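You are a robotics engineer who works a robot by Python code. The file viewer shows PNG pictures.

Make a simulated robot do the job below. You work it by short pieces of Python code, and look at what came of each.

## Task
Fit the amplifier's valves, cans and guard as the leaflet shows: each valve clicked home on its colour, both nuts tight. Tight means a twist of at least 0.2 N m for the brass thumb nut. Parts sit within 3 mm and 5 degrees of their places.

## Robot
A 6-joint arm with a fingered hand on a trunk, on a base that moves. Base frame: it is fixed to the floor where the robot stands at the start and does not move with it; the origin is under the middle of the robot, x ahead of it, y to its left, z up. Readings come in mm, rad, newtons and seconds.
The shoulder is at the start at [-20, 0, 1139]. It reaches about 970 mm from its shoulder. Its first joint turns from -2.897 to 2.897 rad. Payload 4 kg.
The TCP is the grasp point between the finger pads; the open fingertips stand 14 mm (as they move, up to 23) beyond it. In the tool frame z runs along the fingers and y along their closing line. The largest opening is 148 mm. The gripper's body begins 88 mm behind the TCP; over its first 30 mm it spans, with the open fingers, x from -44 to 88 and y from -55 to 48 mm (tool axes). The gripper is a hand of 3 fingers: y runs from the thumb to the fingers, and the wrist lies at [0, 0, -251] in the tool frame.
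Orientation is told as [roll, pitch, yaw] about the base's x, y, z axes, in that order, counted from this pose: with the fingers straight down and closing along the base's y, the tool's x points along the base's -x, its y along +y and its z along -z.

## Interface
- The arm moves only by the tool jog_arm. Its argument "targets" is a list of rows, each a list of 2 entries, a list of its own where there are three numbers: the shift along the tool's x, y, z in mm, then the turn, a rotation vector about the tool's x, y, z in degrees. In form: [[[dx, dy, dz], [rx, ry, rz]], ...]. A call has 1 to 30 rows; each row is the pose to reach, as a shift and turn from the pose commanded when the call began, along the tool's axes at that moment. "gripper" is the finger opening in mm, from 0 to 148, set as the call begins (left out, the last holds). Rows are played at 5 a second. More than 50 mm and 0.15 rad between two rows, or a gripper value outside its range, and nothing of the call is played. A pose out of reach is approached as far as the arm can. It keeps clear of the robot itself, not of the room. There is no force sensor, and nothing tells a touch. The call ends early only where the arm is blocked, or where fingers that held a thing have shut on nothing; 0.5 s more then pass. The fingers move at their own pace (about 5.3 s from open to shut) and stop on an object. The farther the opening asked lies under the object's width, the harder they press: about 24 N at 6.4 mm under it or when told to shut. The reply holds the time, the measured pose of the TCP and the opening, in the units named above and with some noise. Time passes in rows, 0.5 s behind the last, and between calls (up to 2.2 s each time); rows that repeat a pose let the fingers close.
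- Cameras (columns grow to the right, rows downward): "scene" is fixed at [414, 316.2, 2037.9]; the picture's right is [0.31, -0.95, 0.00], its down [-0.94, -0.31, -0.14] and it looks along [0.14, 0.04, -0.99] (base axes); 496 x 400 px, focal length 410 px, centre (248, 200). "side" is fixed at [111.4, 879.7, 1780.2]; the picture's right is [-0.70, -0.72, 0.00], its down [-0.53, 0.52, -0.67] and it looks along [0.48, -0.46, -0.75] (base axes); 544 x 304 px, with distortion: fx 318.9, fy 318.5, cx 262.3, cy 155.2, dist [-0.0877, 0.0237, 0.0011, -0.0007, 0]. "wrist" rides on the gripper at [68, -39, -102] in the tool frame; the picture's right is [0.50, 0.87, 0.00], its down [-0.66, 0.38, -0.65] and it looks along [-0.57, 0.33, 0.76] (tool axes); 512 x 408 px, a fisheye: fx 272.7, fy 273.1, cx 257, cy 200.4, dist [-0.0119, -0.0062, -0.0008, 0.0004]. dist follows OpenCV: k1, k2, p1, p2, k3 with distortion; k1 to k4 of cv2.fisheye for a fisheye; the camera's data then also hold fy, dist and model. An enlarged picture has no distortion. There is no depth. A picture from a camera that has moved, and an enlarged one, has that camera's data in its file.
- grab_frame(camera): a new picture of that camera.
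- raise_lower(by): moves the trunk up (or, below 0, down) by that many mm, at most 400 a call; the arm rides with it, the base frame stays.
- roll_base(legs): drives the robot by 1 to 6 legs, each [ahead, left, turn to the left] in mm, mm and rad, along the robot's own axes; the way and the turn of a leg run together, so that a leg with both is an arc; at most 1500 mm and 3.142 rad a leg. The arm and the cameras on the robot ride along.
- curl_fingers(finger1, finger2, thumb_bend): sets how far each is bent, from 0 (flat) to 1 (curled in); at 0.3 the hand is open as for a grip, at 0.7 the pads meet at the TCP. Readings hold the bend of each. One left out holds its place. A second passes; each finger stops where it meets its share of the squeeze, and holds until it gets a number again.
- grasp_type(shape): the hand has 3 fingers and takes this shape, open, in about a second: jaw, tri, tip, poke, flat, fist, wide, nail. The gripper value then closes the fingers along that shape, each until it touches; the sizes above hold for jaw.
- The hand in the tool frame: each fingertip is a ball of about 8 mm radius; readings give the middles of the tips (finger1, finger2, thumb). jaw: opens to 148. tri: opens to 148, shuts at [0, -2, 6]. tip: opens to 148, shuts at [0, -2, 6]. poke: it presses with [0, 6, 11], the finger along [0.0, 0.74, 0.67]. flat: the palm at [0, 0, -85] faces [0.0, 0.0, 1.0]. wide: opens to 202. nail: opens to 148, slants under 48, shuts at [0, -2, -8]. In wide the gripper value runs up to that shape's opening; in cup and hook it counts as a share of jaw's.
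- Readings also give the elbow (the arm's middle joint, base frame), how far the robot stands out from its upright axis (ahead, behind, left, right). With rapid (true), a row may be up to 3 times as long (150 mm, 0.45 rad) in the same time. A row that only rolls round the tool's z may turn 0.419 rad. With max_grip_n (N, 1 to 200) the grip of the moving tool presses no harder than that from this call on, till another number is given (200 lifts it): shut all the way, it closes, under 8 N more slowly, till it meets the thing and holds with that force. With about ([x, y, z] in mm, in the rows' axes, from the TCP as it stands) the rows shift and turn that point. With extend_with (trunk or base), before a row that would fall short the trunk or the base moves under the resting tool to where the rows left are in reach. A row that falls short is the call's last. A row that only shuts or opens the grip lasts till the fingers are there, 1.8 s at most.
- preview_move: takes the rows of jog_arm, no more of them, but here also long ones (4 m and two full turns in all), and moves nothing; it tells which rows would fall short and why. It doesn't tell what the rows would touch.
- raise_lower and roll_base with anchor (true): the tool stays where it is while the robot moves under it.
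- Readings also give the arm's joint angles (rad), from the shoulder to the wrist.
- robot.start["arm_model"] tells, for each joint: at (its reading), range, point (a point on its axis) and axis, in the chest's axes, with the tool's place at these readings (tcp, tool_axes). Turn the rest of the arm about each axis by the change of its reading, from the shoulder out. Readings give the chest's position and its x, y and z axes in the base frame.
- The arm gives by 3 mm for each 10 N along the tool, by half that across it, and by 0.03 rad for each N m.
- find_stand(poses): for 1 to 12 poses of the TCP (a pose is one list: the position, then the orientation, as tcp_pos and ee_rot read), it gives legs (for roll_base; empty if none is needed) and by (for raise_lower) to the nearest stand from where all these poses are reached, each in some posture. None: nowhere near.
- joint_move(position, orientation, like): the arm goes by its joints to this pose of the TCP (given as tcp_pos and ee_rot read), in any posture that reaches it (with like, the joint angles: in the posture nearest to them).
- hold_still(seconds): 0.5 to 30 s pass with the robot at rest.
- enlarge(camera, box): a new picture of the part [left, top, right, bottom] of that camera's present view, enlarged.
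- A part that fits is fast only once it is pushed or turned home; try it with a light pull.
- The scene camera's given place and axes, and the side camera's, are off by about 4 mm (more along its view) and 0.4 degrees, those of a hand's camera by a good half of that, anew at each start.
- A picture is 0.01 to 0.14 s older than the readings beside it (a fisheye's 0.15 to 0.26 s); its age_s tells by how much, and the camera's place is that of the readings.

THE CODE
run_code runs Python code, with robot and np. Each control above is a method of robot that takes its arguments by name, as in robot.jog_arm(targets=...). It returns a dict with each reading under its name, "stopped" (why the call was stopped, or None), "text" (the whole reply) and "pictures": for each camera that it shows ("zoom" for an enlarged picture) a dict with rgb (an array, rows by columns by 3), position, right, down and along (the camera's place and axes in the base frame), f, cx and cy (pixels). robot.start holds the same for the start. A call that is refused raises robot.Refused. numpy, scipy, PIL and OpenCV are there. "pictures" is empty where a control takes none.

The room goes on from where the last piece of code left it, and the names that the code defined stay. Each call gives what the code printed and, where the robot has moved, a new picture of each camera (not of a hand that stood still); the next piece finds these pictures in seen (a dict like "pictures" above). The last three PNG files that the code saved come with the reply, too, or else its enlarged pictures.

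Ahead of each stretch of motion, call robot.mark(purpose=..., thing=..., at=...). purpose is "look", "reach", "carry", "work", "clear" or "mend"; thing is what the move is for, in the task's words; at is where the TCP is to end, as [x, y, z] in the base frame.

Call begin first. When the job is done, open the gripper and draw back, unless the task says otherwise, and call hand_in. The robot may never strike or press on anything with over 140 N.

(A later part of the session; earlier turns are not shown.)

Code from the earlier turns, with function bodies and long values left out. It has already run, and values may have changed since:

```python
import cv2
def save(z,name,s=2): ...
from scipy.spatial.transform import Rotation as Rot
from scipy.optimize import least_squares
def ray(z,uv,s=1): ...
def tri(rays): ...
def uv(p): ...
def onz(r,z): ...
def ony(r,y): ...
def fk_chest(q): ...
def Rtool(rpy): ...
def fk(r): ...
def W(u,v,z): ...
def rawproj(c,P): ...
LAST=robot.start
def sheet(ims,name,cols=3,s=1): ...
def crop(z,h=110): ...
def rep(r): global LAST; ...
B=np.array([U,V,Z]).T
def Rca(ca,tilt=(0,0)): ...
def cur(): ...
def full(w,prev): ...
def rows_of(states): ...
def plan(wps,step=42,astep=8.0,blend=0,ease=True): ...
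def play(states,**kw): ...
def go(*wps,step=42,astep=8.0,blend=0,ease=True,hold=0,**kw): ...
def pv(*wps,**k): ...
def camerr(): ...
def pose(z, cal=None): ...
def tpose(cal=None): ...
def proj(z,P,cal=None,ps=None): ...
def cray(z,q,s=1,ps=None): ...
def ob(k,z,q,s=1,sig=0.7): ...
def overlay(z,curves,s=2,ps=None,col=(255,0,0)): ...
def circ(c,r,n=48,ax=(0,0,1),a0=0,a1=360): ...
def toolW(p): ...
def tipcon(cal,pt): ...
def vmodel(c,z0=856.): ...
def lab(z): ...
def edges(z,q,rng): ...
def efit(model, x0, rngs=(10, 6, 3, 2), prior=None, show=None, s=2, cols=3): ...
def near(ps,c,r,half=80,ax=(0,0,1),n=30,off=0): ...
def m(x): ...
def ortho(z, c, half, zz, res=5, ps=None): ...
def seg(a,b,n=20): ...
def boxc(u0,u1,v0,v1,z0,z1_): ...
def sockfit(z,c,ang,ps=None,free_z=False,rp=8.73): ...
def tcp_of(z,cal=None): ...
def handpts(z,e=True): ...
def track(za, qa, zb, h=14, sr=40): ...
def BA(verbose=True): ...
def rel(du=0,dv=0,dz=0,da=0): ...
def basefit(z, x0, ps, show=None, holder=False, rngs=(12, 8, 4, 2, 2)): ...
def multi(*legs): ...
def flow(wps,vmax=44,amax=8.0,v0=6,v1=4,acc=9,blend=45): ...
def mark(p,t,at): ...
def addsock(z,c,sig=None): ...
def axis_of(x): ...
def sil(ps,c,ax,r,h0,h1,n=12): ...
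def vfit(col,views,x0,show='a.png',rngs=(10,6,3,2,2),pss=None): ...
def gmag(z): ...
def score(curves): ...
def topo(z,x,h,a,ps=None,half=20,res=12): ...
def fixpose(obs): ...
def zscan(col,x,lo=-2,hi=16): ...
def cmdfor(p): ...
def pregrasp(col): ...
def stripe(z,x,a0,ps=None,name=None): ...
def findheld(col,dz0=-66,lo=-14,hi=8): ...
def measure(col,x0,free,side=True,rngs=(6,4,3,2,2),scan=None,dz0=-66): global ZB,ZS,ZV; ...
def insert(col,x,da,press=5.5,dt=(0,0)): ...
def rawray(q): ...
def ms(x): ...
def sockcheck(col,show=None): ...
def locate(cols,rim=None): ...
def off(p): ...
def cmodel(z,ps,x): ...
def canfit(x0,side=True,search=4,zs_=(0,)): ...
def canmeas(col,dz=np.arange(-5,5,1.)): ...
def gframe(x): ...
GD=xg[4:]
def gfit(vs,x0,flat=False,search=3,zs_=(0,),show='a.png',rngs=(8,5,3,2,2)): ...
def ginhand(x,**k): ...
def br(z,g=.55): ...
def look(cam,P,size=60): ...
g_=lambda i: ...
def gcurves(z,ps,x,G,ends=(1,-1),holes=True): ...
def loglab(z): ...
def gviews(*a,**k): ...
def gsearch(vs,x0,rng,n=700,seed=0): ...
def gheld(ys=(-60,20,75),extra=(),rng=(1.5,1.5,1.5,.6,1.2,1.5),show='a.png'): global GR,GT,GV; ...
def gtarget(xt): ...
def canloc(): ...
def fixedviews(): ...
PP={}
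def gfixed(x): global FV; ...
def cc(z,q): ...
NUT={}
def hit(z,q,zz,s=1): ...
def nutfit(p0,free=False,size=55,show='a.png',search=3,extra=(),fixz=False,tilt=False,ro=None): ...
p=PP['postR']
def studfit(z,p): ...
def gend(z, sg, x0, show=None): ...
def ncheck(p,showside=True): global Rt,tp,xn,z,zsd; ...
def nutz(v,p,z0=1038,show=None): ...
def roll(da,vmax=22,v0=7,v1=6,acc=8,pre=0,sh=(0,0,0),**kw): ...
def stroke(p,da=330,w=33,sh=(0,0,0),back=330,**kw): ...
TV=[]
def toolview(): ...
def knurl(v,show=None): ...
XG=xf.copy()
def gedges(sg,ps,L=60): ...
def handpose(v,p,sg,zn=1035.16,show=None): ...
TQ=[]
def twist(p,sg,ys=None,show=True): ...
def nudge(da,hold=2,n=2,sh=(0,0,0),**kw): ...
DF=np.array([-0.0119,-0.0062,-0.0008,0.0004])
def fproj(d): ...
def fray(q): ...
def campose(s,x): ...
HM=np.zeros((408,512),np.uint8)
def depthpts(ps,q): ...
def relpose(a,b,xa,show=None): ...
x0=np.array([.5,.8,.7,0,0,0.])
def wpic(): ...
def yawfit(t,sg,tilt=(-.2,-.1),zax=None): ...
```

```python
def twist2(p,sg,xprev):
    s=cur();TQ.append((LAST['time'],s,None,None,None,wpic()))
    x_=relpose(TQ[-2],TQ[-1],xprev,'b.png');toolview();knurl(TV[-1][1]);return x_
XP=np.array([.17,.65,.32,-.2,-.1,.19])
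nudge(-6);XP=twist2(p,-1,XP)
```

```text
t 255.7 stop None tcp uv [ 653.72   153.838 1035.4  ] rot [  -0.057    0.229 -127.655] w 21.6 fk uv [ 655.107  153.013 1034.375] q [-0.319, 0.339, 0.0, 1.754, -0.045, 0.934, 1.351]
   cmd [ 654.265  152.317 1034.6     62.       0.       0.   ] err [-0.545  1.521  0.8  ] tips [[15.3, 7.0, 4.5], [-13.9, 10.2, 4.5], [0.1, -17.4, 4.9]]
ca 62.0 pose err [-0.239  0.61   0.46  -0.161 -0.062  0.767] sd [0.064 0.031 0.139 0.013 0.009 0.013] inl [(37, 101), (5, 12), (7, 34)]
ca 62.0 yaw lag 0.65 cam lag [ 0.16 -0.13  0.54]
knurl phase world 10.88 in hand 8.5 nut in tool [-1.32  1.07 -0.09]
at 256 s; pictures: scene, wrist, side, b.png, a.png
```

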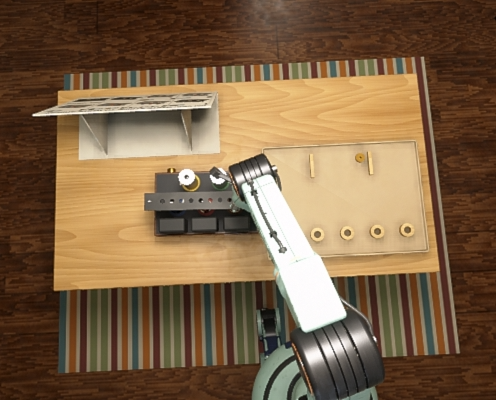

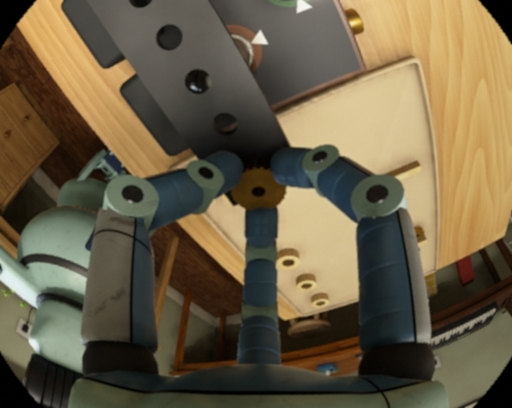

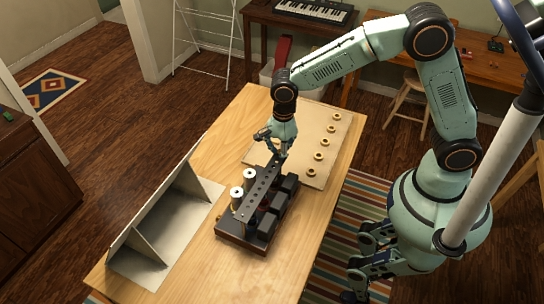

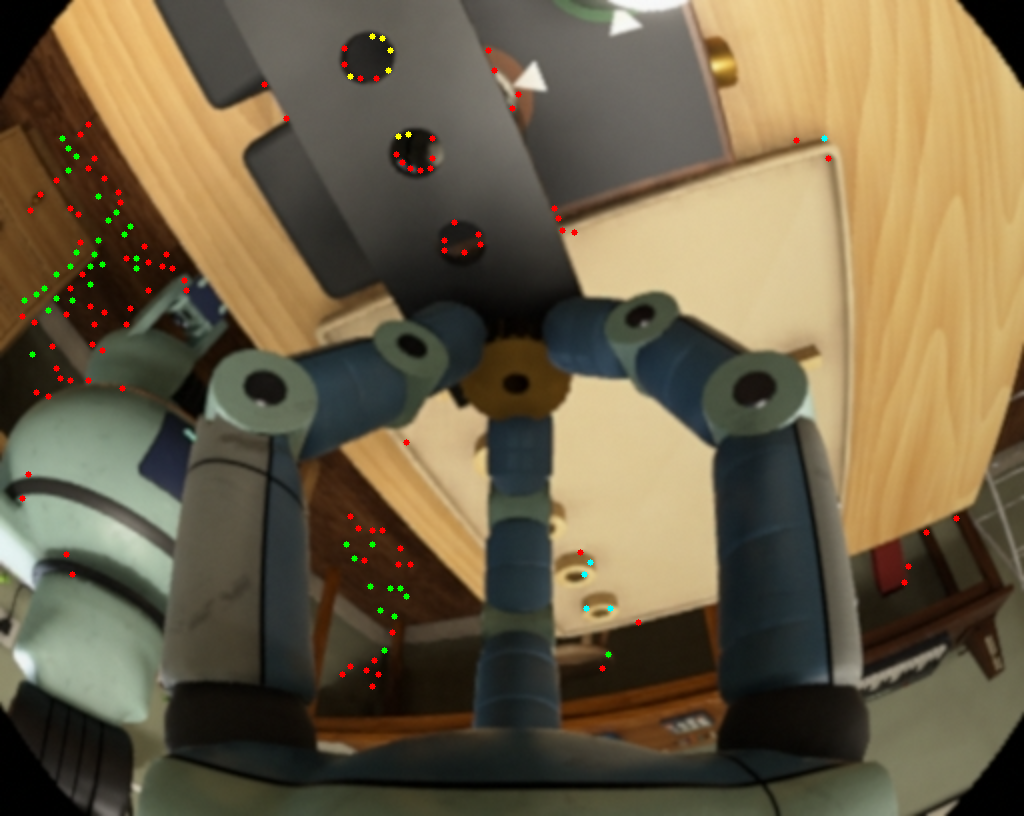

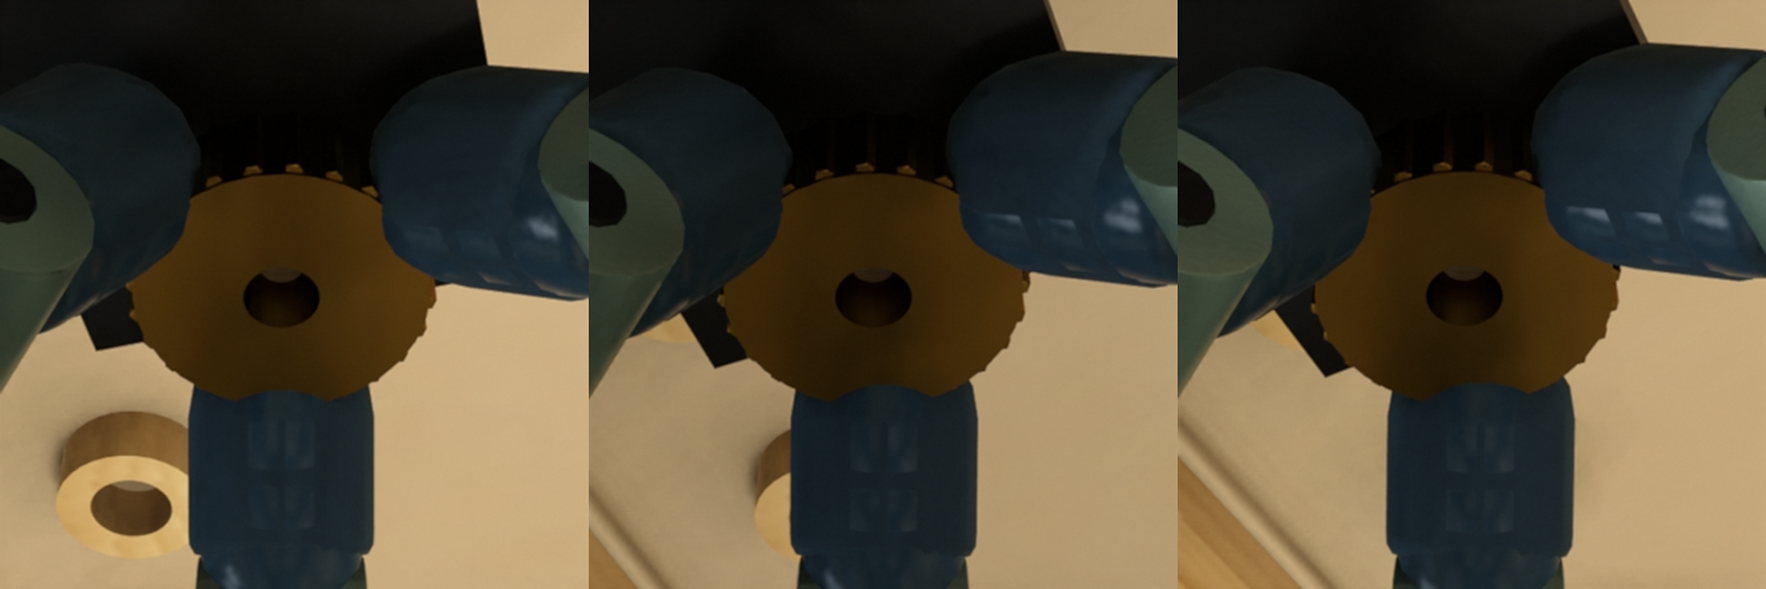

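```python
nudge(-3,n=1);XP=twist2(p,-1,XP)
```

```text
t 256.6 stop None tcp uv [ 653.882  153.993 1035.7  ] rot [  -0.057    0.057 -130.634] w 21.6 fk uv [ 654.92   153.176 1034.157] q [-0.319, 0.339, 0.0, 1.754, -0.044, 0.935, 1.401]
   cmd [ 654.265  152.317 1034.6     59.       0.       0.   ] err [-0.384  1.676  1.1  ] tips [[16.1, 6.6, 5.1], [-13.9, 10.2, 4.5], [0.1, -17.4, 4.9]]
ca 59.0 pose err [-0.417  0.873  0.682 -0.097 -0.072  0.771] sd [0.041 0.034 0.099 0.011 0.008 0.009] inl [(40, 82), (13, 19), (5, 30)]
ca 59.0 yaw lag 0.67 cam lag [ 0.13 -0.14  0.74]
knurl phase world 10.92 in hand 11.34 nut in tool [-1.34  1.1   0.12]
at 257 s; pictures: scene, wrist, side, b.png, a.png
```

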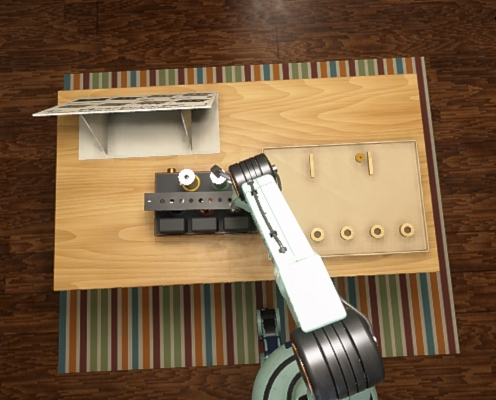

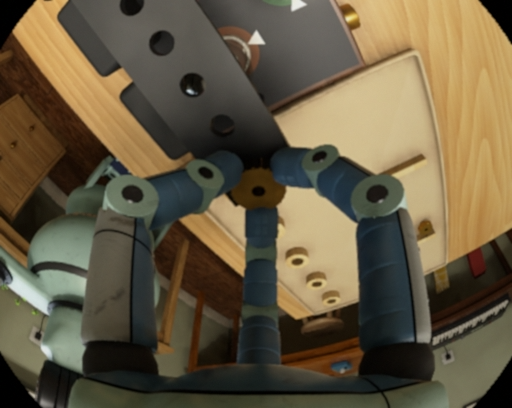

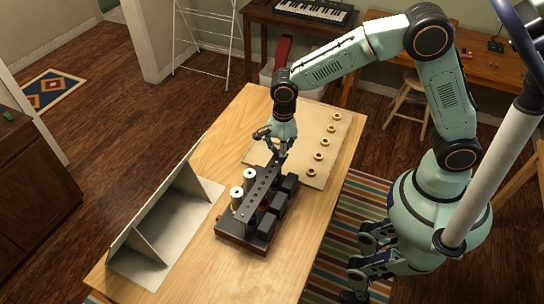

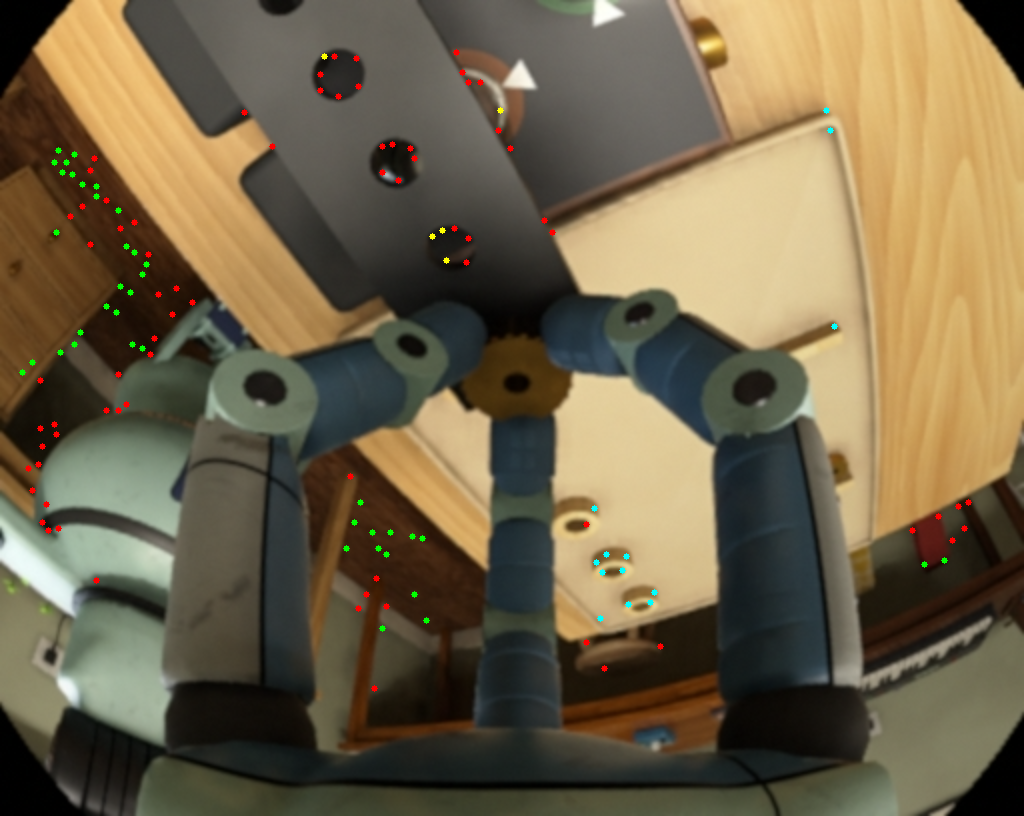

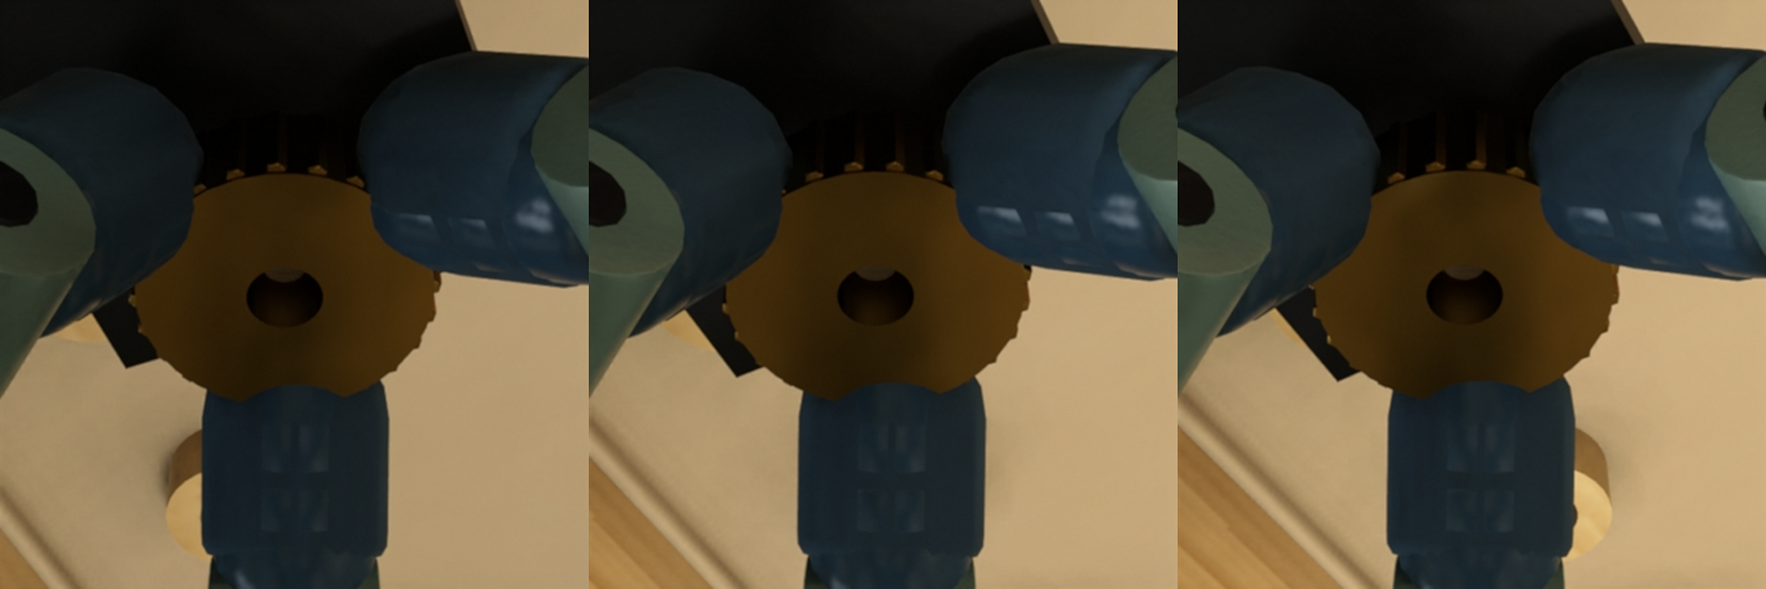

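```python
mark('clear','brass thumb nut',(654,152,1075))
play([cur()],gripper=36);XP=twist2(p,-1,XP)
```

```text
t 258.2 stop None tcp uv [ 653.599  154.094 1035.9  ] rot [   0.057    0.057 -131.15 ] w 36.9 fk uv [ 654.44   153.834 1034.311] q [-0.321, 0.339, 0.0, 1.754, -0.045, 0.935, 1.412]
   cmd [ 654.265  152.317 1034.6     59.       0.       0.   ] err [-0.666  1.777  1.3  ] tips [[22.3, 13.7, 6.2], [-22.2, 14.0, 5.6], [-0.8, -25.5, 6.0]]
ca 59.0 pose err [-0.64   0.924  1.874 -0.144 -0.074  0.215] sd [0.034 0.022 0.08  0.009 0.007 0.007] inl [(58, 94), (18, 19), (26, 30)]
ca 59.0 yaw lag 0.15 cam lag [ 0.06 -0.1   0.06]
knurl phase world 11.77 in hand 12.87 nut in tool [-1.13  1.19  1.2 ]
at 258 s; pictures: scene, wrist, side, b.png, a.png
```

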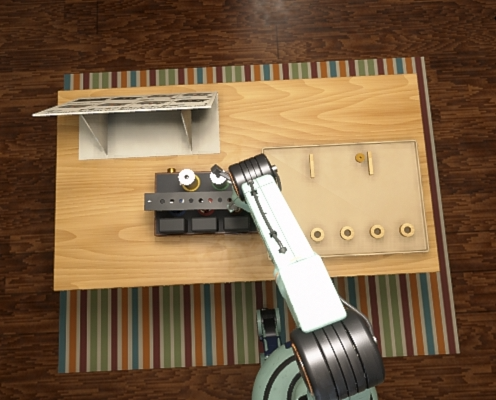

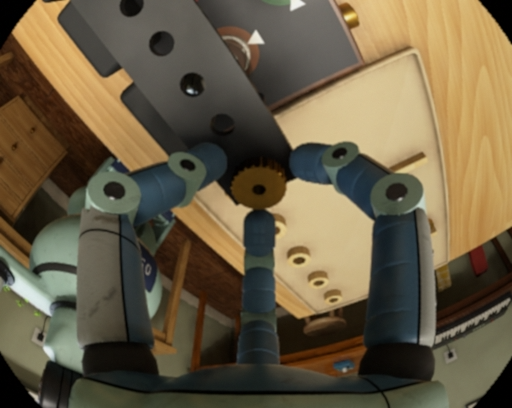

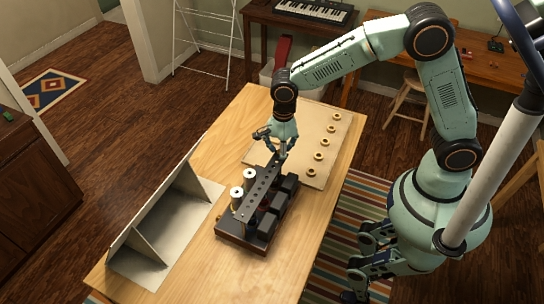

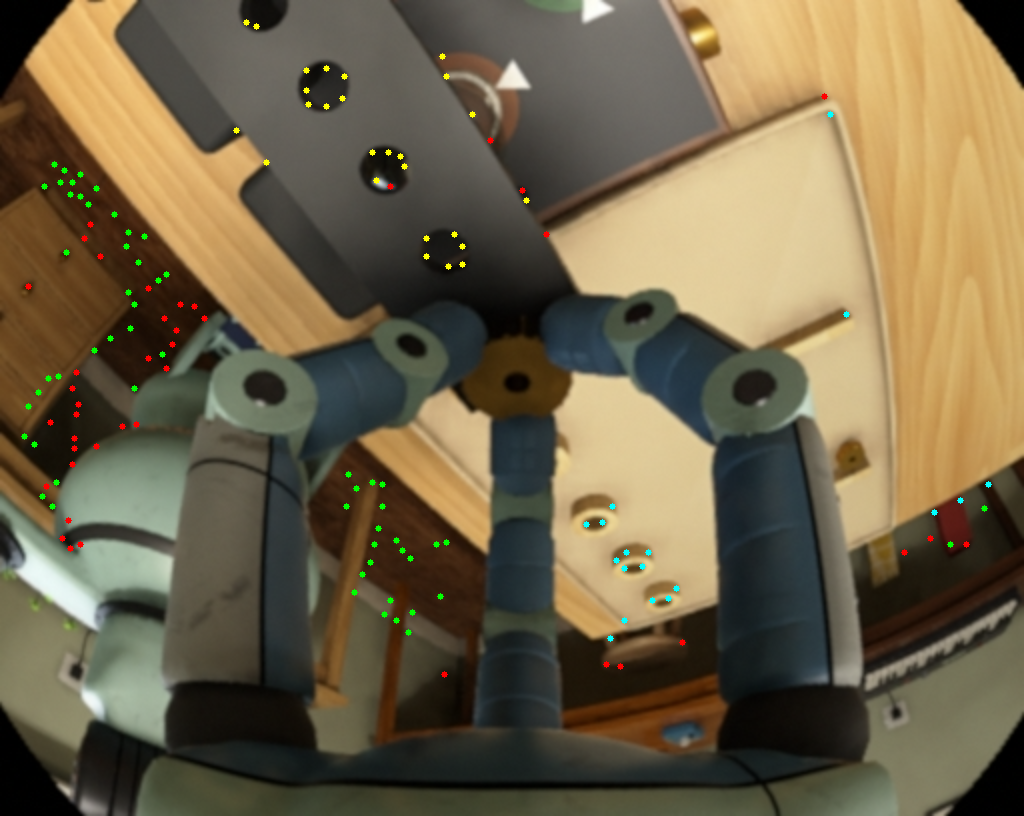

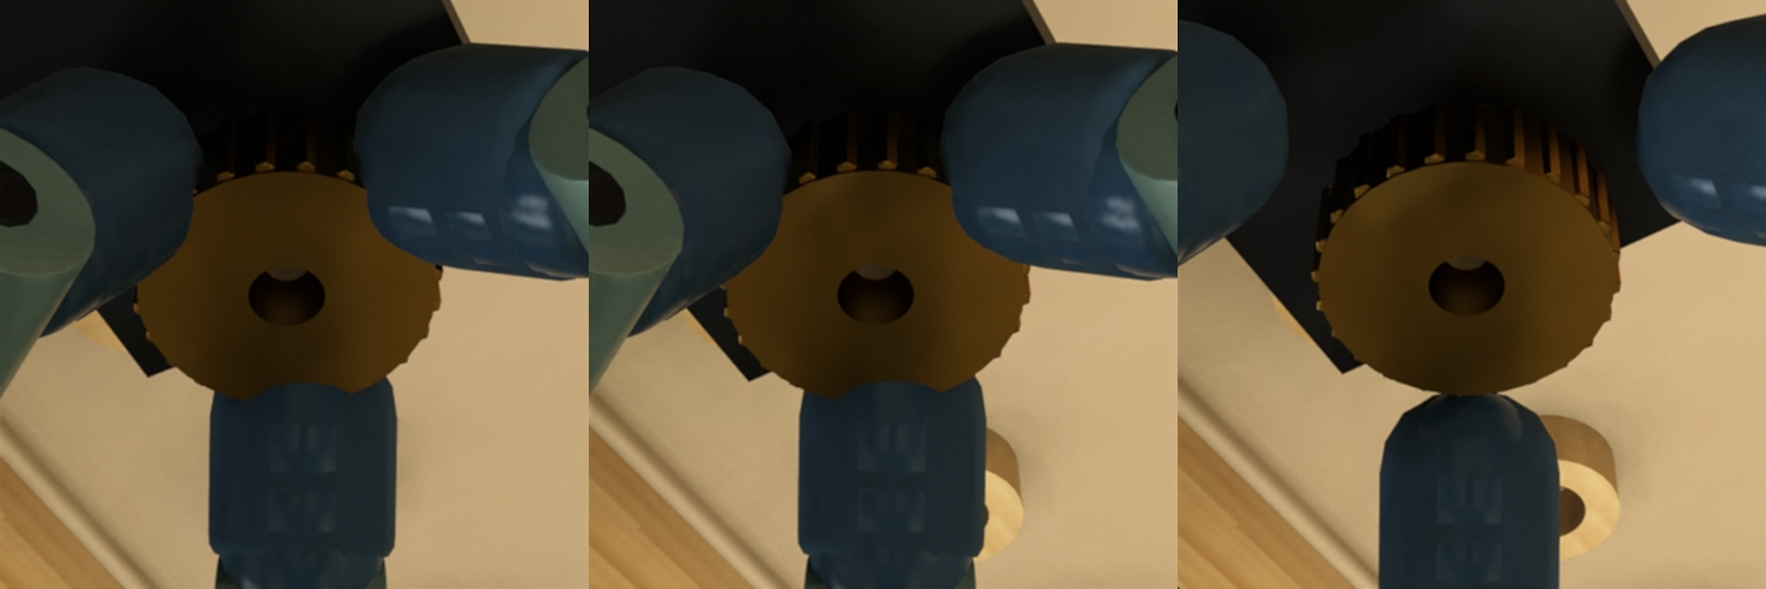

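```python
s=cur();n=NUT['nut2'];mark('reach','brass thumb nut',(n[0],n[1],875))
st=flow([(s[0],s[1],1072,85),(715,20,1060,165),(n[0]-.3,n[1]+.5,960,255),(n[0]-.3,n[1]+.5,897,270)],amax=8.4,v0=12,v1=3,acc=12,blend=35)
print(len(st));print(np.array(st)[::2])
print(robot.preview_move(targets=rows_of(st[:30]))['text'])
if len(st)<=30:
    play(st,gripper=33,max_grip_n=20)
    xn,z,tp,Rt=nutfit(n[:3],fixz=True)
```

```text
29
[[ 654.265  152.317 1037.852   61.261    0.       0.   ]
 [ 654.265  152.317 1054.112   72.564    0.       0.   ]
 [ 657.633  144.981 1070.914   89.143    0.       0.   ]
 [ 669.997  118.045 1068.892  105.721    0.       0.   ]
 [ 682.583   90.624 1066.405  122.3      0.       0.   ]
 [ 695.169   63.204 1063.918  138.879    0.       0.   ]
 [ 707.755   35.784 1061.431  155.457    0.       0.   ]
 [ 720.848    5.446 1052.183  172.036    0.       0.   ]
 [ 734.628  -28.848 1033.762  188.614    0.       0.   ]
 [ 748.409  -63.142 1015.341  205.193    0.       0.   ]
 [ 762.189  -97.435  996.921  221.771    0.       0.   ]
 [ 775.969 -131.729  978.5    238.35     0.       0.   ]
 [ 788.323 -162.473  954.779  254.929    0.       0.   ]
 [ 789.809 -166.171  908.078  267.362    0.       0.   ]
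 [ 789.809 -166.171  897.     270.       0.       0.   ]]
would fall short: row 24, 25, 26, 27, 28, 29 (row 24: joint 6 at its end (1 is at the shoulder); short by 2.0 mm and 0.785 rad; another posture of the arm reaches the last pose; with extend_with the robot looks for a place from which the rows are in reach)
fingertips at the last pose, as now bent (base frame): [[783.0, 91.0, 892.0], [790.0, 135.0, 893.0], [826.0, 106.0, 892.0]]
t 264.3 stop None tcp uv [ 791.052 -164.487  897.9  ] rot [ 0.115 -0.115 79.756] w 34.1 fk uv [ 789.49  -164.307  896.396] q [0.271, 0.857, 0.0, 1.227, 0.042, 0.948, -2.908]
   cmd [ 789.809 -166.171  897.     270.       0.       0.   ] err [1.243 1.684 0.9  ] tips [[21.2, 12.8, 5.7], [-20.9, 12.4, 5.6], [-0.5, -24.6, 4.7]]
fit [ 789.96 -168.88  874.64    0.      0.      3.3    13.  ] sd [0.04 0.03 0.01 0.   0.01 0.   0.  ] med 0.74 n 135
nut - tcp [ -0.293  -3.552 -23.149] tool [ 3.293 -1.569 23.136] tcp-cmd [0.445 0.839 0.79 ] axis in tool deg [-0.178  0.111]
at 264 s; pictures: scene, wrist, side, a.png
```

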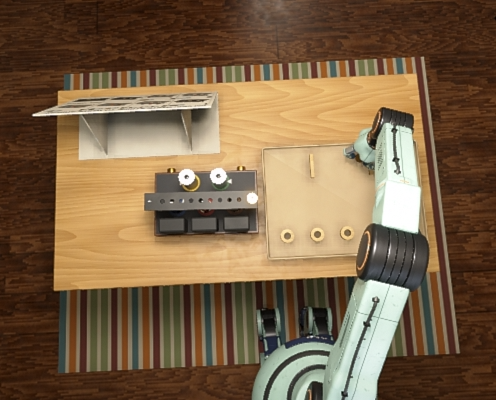

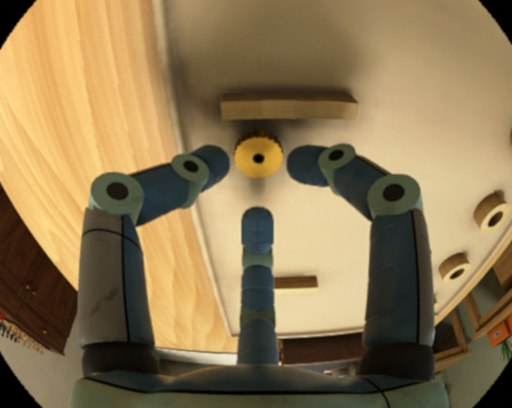

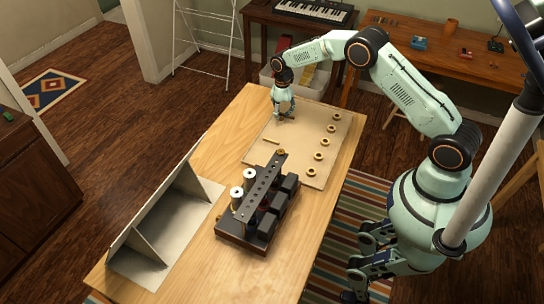

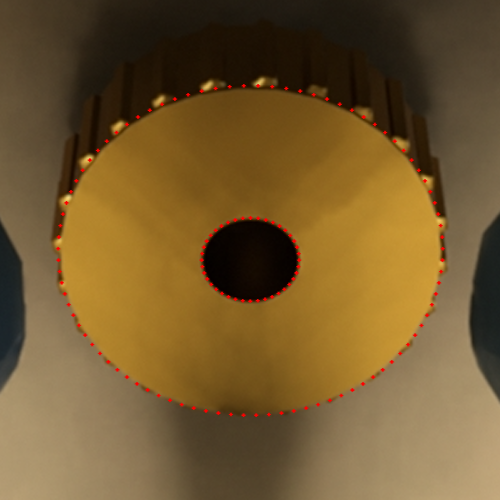

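```python
xn,z,tp,Rt=nutfit(n[:3]+[0,-1,-2])
```

```text
fit [ 789.94 -167.95  873.24    0.      0.      3.3    13.  ] sd [0.02 0.1  0.16 0.   0.01 0.   0.  ] med 0.28 n 134
nut - tcp [ -0.315  -2.613 -24.546] tool [ 2.495 -1.083 24.537] tcp-cmd [0.445 0.839 0.79 ] axis in tool deg [-0.178  0.11 ]
at 264 s; pictures: a.png
```

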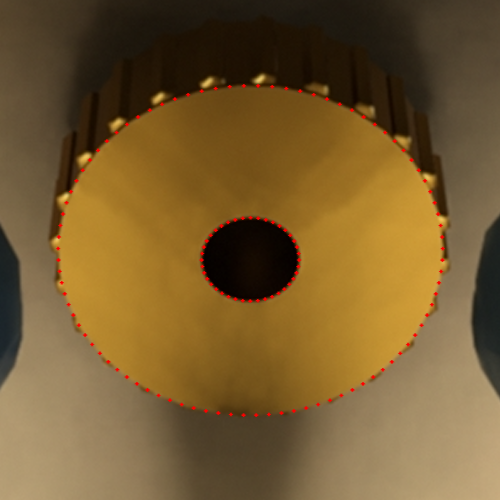

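```python
s=cur()
play([s+[-.2,-.8,-d,0,0,0] for d in (4,11,17,21,22.6)])
play([cur()],gripper=0,max_grip_n=20)
xn,z,tp,Rt=nutfit(uv(np.array(LAST['tcp_pos'])),tilt=True)
```

```text
t 265.8 stop None tcp uv [ 791.125 -165.469  874.5  ] rot [ 0.115 -0.172 79.641] w 34.1 fk uv [ 790.193 -165.699  874.498] q [0.272, 0.894, 0.0, 1.222, 0.044, 0.915, -2.909]
   cmd [ 789.609 -166.971  874.4    270.       0.       0.   ] err [1.516 1.501 0.1  ] tips [[21.2, 12.8, 5.7], [-20.9, 12.4, 5.6], [-0.5, -24.6, 4.7]]
t 267.0 stop None tcp uv [ 790.937 -165.402  874.3  ] rot [ 0.115 -0.172 79.641] w 23.1 fk uv [ 790.193 -165.699  874.331] q [0.272, 0.894, 0.0, 1.222, 0.044, 0.915, -2.909]
   cmd [ 789.609 -166.971  874.4    270.       0.       0.   ] err [ 1.328  1.569 -0.1  ] tips [[15.9, 8.1, 5.4], [-15.2, 9.1, 5.3], [-0.3, -17.7, 4.9]]
fit [ 790.06 -166.08  874.14    0.73   -1.02    3.3    13.  ] sd [0.02 0.27 0.34 0.33 0.4  0.   0.  ] med 0.18 n 106
nut - tcp [-0.292 -0.933 -0.706] tool [ 0.955 -0.218  0.703] tcp-cmd [0.743 1.828 0.444] axis in tool deg [ 0.418 -0.959]
at 267 s; pictures: scene, wrist, side, a.png
```

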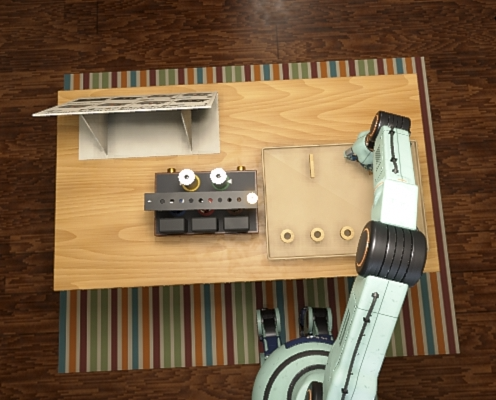

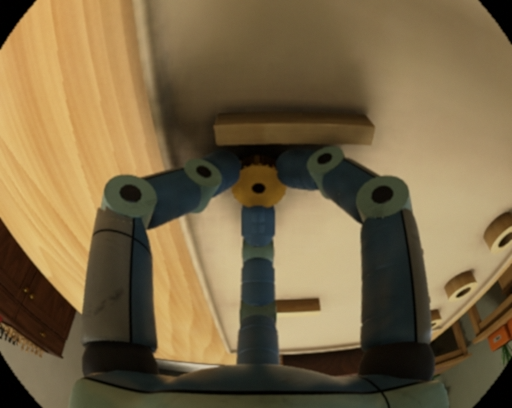

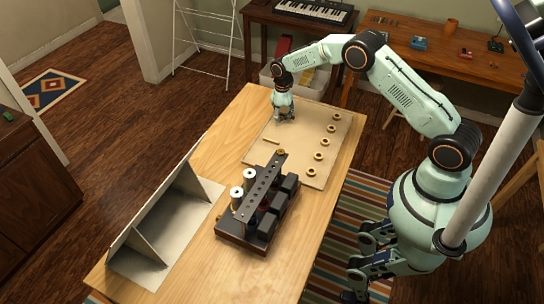

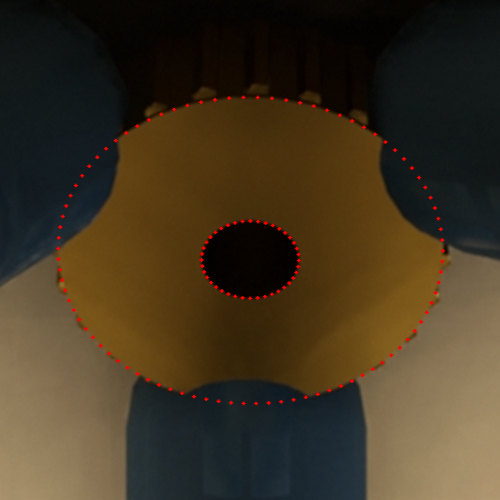

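```python
s=cur();p=PP['postL'];mark('carry','brass thumb nut',(p[0],p[1],1039))
st=flow([(s[0],s[1]+2,930,270),(745,10,1085,283),(p[0]+.5,p[1]-12,1088,326),(p[0]+.5,p[1]-.3,1074,327)],v1=2,blend=45)
print(len(st));print(np.array(st)[::2])
play(st)
s=cur()
xn,z,tp,Rt=nutfit(uv(np.array(LAST['tcp_pos'])),tilt=True)
zst=look('wrist',W(p[0],p[1],1026),70);zsd=look('side',W(p[0],p[1],1050),60);zsc=look('scene',W(p[0],p[1],1050),60)
sw=studfit(zst,p);print('stud - nut',sw-xn[:2])
sheet([overlay(zst,[circ([*sw,p[5]],2.0,16)],1)]+[cv2.resize(crop({'rgb':overlay(v,[circ([p[0],p[1],p[5]],2.0,8),circ(xn[:3],13,16)],2)},200),None,fx=1.28,fy=1.28) for v in(zsd,zsc)],'b.png',3,1)
```

```text
22
[[ 789.609 -166.766  880.103  270.       0.       0.   ]
 [ 789.418 -164.719  916.817  270.056    0.       0.   ]
 [ 778.644 -121.962  968.1    273.196    0.       0.   ]
 [ 762.954  -60.423 1022.615  277.768    0.       0.   ]
 [ 747.005    2.676 1072.92   282.691    0.       0.   ]
 [ 728.725   79.737 1085.542  290.762    0.       0.   ]
 [ 709.705  161.24  1086.174  299.834    0.       0.   ]
 [ 690.684  242.744 1086.807  308.906    0.       0.   ]
 [ 671.663  324.247 1087.44   317.978    0.       0.   ]
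 [ 657.264  386.18  1087.64   324.865    0.       0.   ]
 [ 654.843  406.799 1075.46   326.896    0.       0.   ]]
t 271.7 stop None tcp uv [ 653.388  409.515 1073.7  ] rot [ -0.057  -0.115 136.593] w 22.7 fk uv [ 653.804  410.353 1074.909] q [-0.735, 0.665, 0.0, 1.101, -0.08, 1.288, -2.854]
   cmd [ 654.843  408.019 1074.     327.       0.       0.   ] err [-1.456  1.496 -0.3  ] tips [[15.9, 8.1, 5.4], [-15.0, 7.4, 5.1], [-0.3, -17.7, 4.9]]
fit [ 654.66  409.67 1074.11    0.63   -0.07    3.3    13.  ] sd [0.23 0.15 0.34 0.37 0.37 0.   0.  ] med 0.28 n 105
nut - tcp [ 0.357 -0.617 -0.616] tool [ 0.714 -0.042  0.614] tcp-cmd [-0.542  2.267  0.726] axis in tool deg [ 0.216 -0.425]
fit [655.34 410.31] sd [0.05 0.04] med 0.2 n 48
stud - nut [0.682 0.642]
at 272 s; pictures: scene, wrist, side, a.png, c.png, b.png
```

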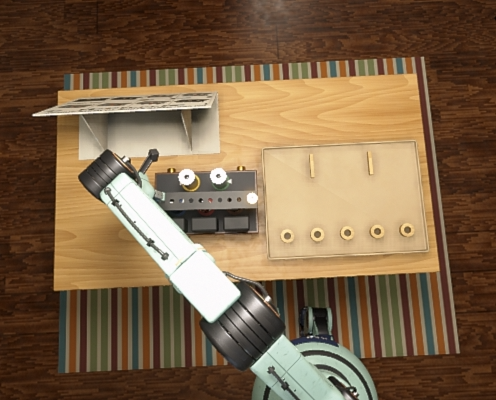

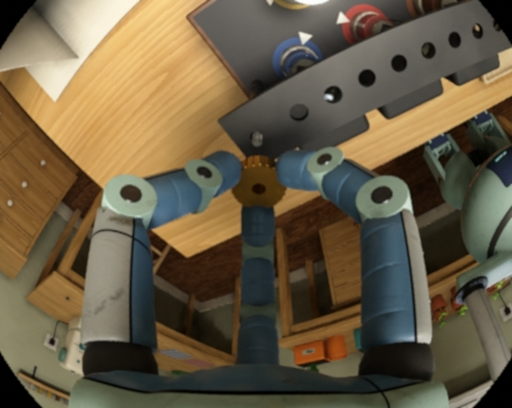

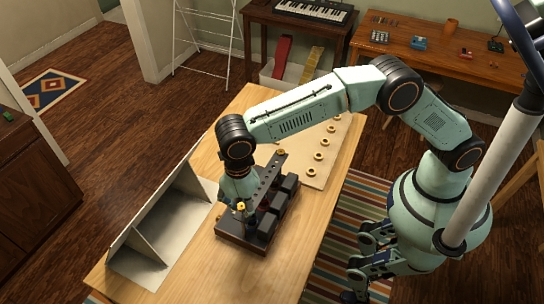

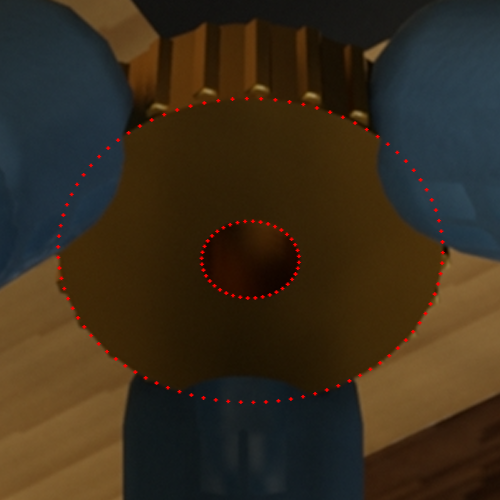

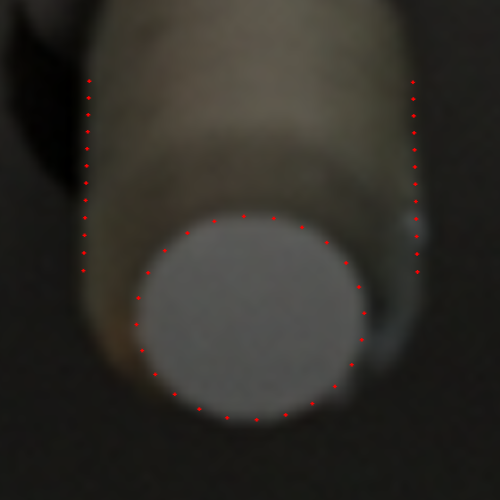

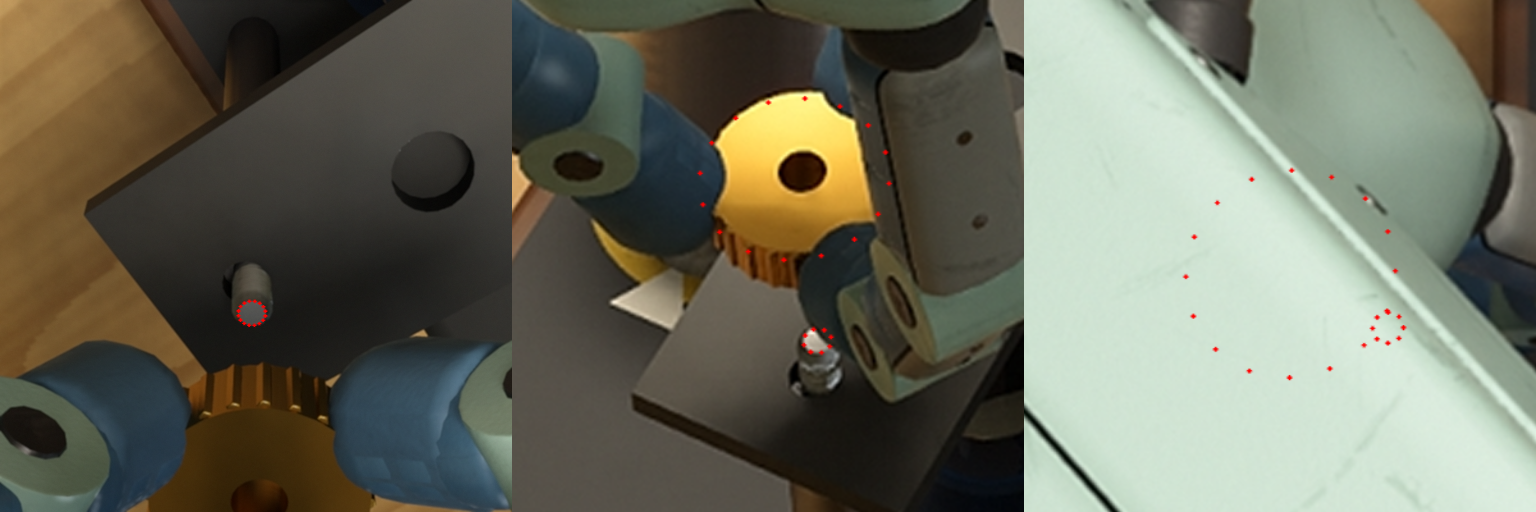

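```python
def nutxy(v,c):
    ps=pose(v);mm=lambda x:[(v,circ(np.r_[x,c[2]],r,n),ps) for r,n in((3.25,40),(13.1,60))]
    b=max((score(mm(c[:2]+[a,b])),a,b) for a in np.arange(-3,3.1,.3) for b in np.arange(-3,3.1,.3))
    return efit(mm,c[:2]+b[1:],rngs=(3,2,2))
print(p[:2]-nutxy(zsd,xn[:3]))
s=cur();d=np.array([.3,.3])
play([s+[d[0]*f,d[1]*f,-h,0,0,0] for f,h in ((.4,4),(.8,12),(1,20),(1,25),(1,26.6),(1,27))])
s=cur();xn,z,tp,Rt=nutfit(uv(np.array(LAST['tcp_pos'])),tilt=True,show=None)
vs=gviews(XG,ys=(120,75,35));xx=gsearch(vs,XG.copy(),np.array([3,3,1.5,.8,.4,.4]));xx=gfit(vs,xx,search=0,show='c.png',rngs=(5,4,3,2,2))
nt=XG[:3]+gframe(XG)@gframe(xx).T@(xn[:3]-xx[:3]);print('wrist: nut',nt,'stud-nut',p[:2]-nt[:2])
zsd=look('side',W(p[0],p[1],1040),60);print('side: stud-nut',p[:2]-nutxy(zsd,nt))
save(crop({'rgb':overlay(zsd,[circ([p[0],p[1],nt[2]],13,24),circ([p[0],p[1],nt[2]],3.3,10)],4)},256),'b.png',1)
```

```text
fit [654.21 408.28] sd [0.04 0.04] med 0.04 n 82
[0.13  0.041]
t 273.1 stop None tcp uv [ 655.763  409.62  1047.2  ] rot [ -0.057  -0.115 136.593] w 22.7 fk uv [ 655.108  409.943 1048.105] q [-0.73, 0.686, 0.0, 1.141, -0.082, 1.227, -2.852]
   cmd [ 655.143  408.319 1047.     327.       0.       0.   ] err [0.619 1.301 0.2  ] tips [[15.9, 8.1, 5.4], [-15.0, 7.4, 5.1], [-0.3, -17.7, 4.9]]
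fit [ 654.78  409.6  1048.18    0.54   -0.13    3.3    13.  ] sd [0.22 0.14 0.32 0.38 0.35 0.   0.  ] med 0.28 n 106
nut - tcp [ 0.377 -0.622 -0.594] tool [ 0.727 -0.055  0.592] tcp-cmd [-0.743  1.901  1.769] axis in tool deg [ 0.199 -0.444]
search [ 654.08  282.16 1021.23   -0.49    0.26    0.33] 2800
fit [ 654.18  282.18 1021.33   -0.34    0.05    0.35] sd [0.04 0.03 0.06 0.03 0.05 0.12] med 0.3 n 770
wrist: nut [ 654.165  408.583 1047.935] stud-nut [ 0.178 -0.264]
fit [655.03 408.43] sd [0.04 0.04] med 0.45 n 86
side: stud-nut [-0.687 -0.108]
at 273 s; pictures: scene, wrist, side, c.png, b.png
```

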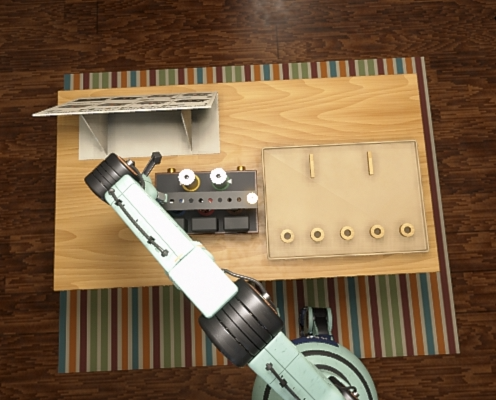

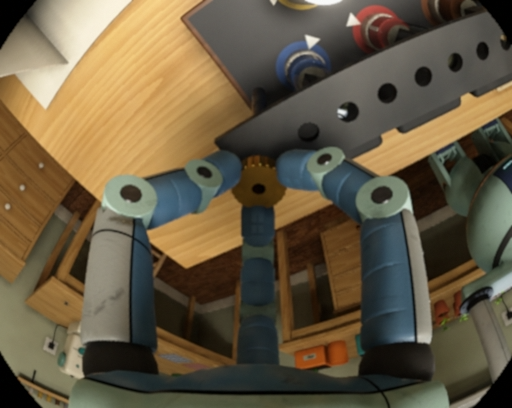

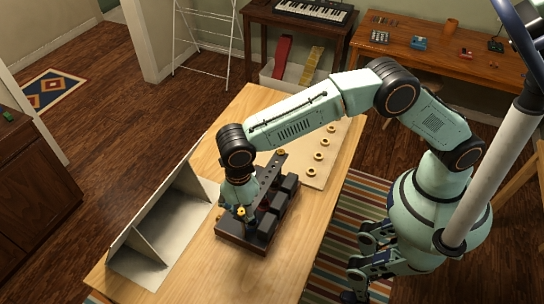

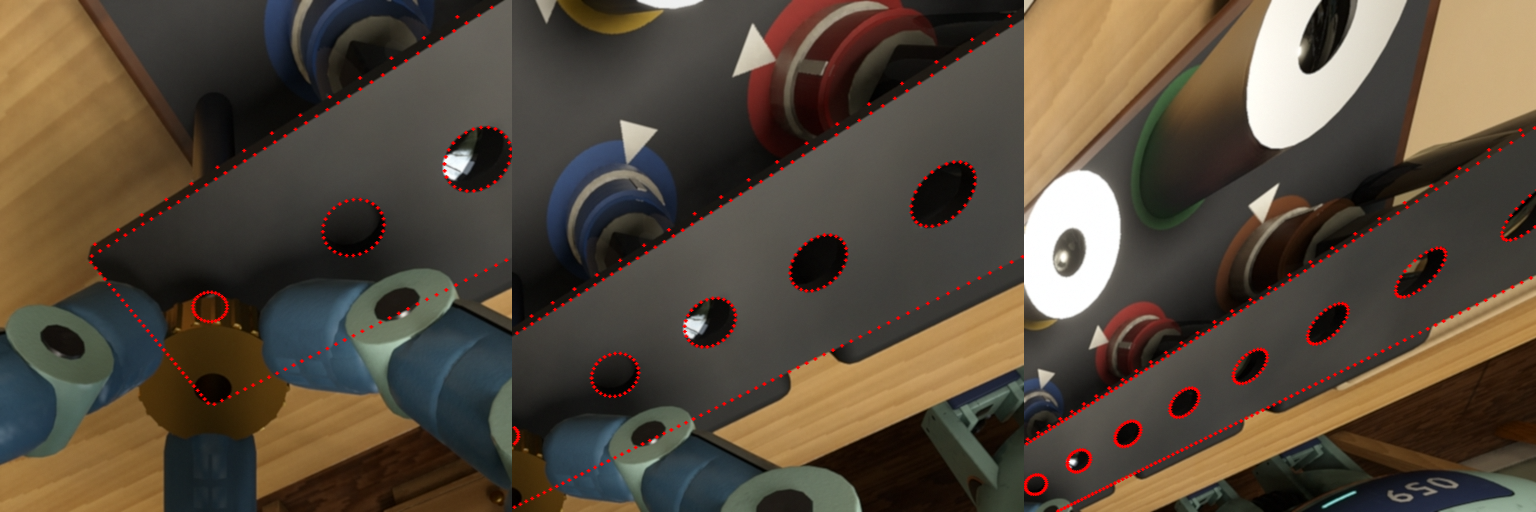

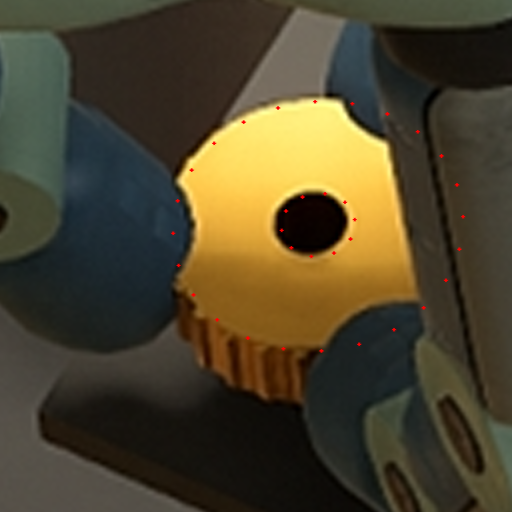

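```python
s=cur()
play([s+[-.4,-.15,-h,0,0,0] for h in (1.5,3,4.5,6.5,8.3,9.5,10)])
ncheck(p);nutz(zsd,p)
```

```text
t 275.0 stop None tcp uv [ 654.605  408.76  1038.7  ] rot [ -0.057  -0.115 136.593] w 23.3 fk uv [ 654.332  408.94  1038.164] q [-0.728, 0.691, 0.0, 1.161, -0.082, 1.203, -2.852]
   cmd [ 654.743  408.169 1037.     327.       0.       0.   ] err [-0.139  0.591  1.7  ] tips [[15.9, 8.1, 5.4], [-15.0, 7.4, 5.1], [-0.2, -17.0, 4.9]]
fit [ 653.56  408.2  1039.91   -0.08   -0.01    3.3    13.  ] sd [0.22 0.15 0.33 0.37 0.35 0.   0.  ] med 0.33 n 107
nut - tcp [ 0.158 -0.529 -0.188] tool [0.544 0.098 0.187] tcp-cmd [-1.342  0.559  3.097] axis in tool deg [-0.113  0.068]
fit [1039.35    0.02] sd [0.06 0.04] med 0.04 n 84
at 276 s; pictures: scene, wrist, side, b.png
```

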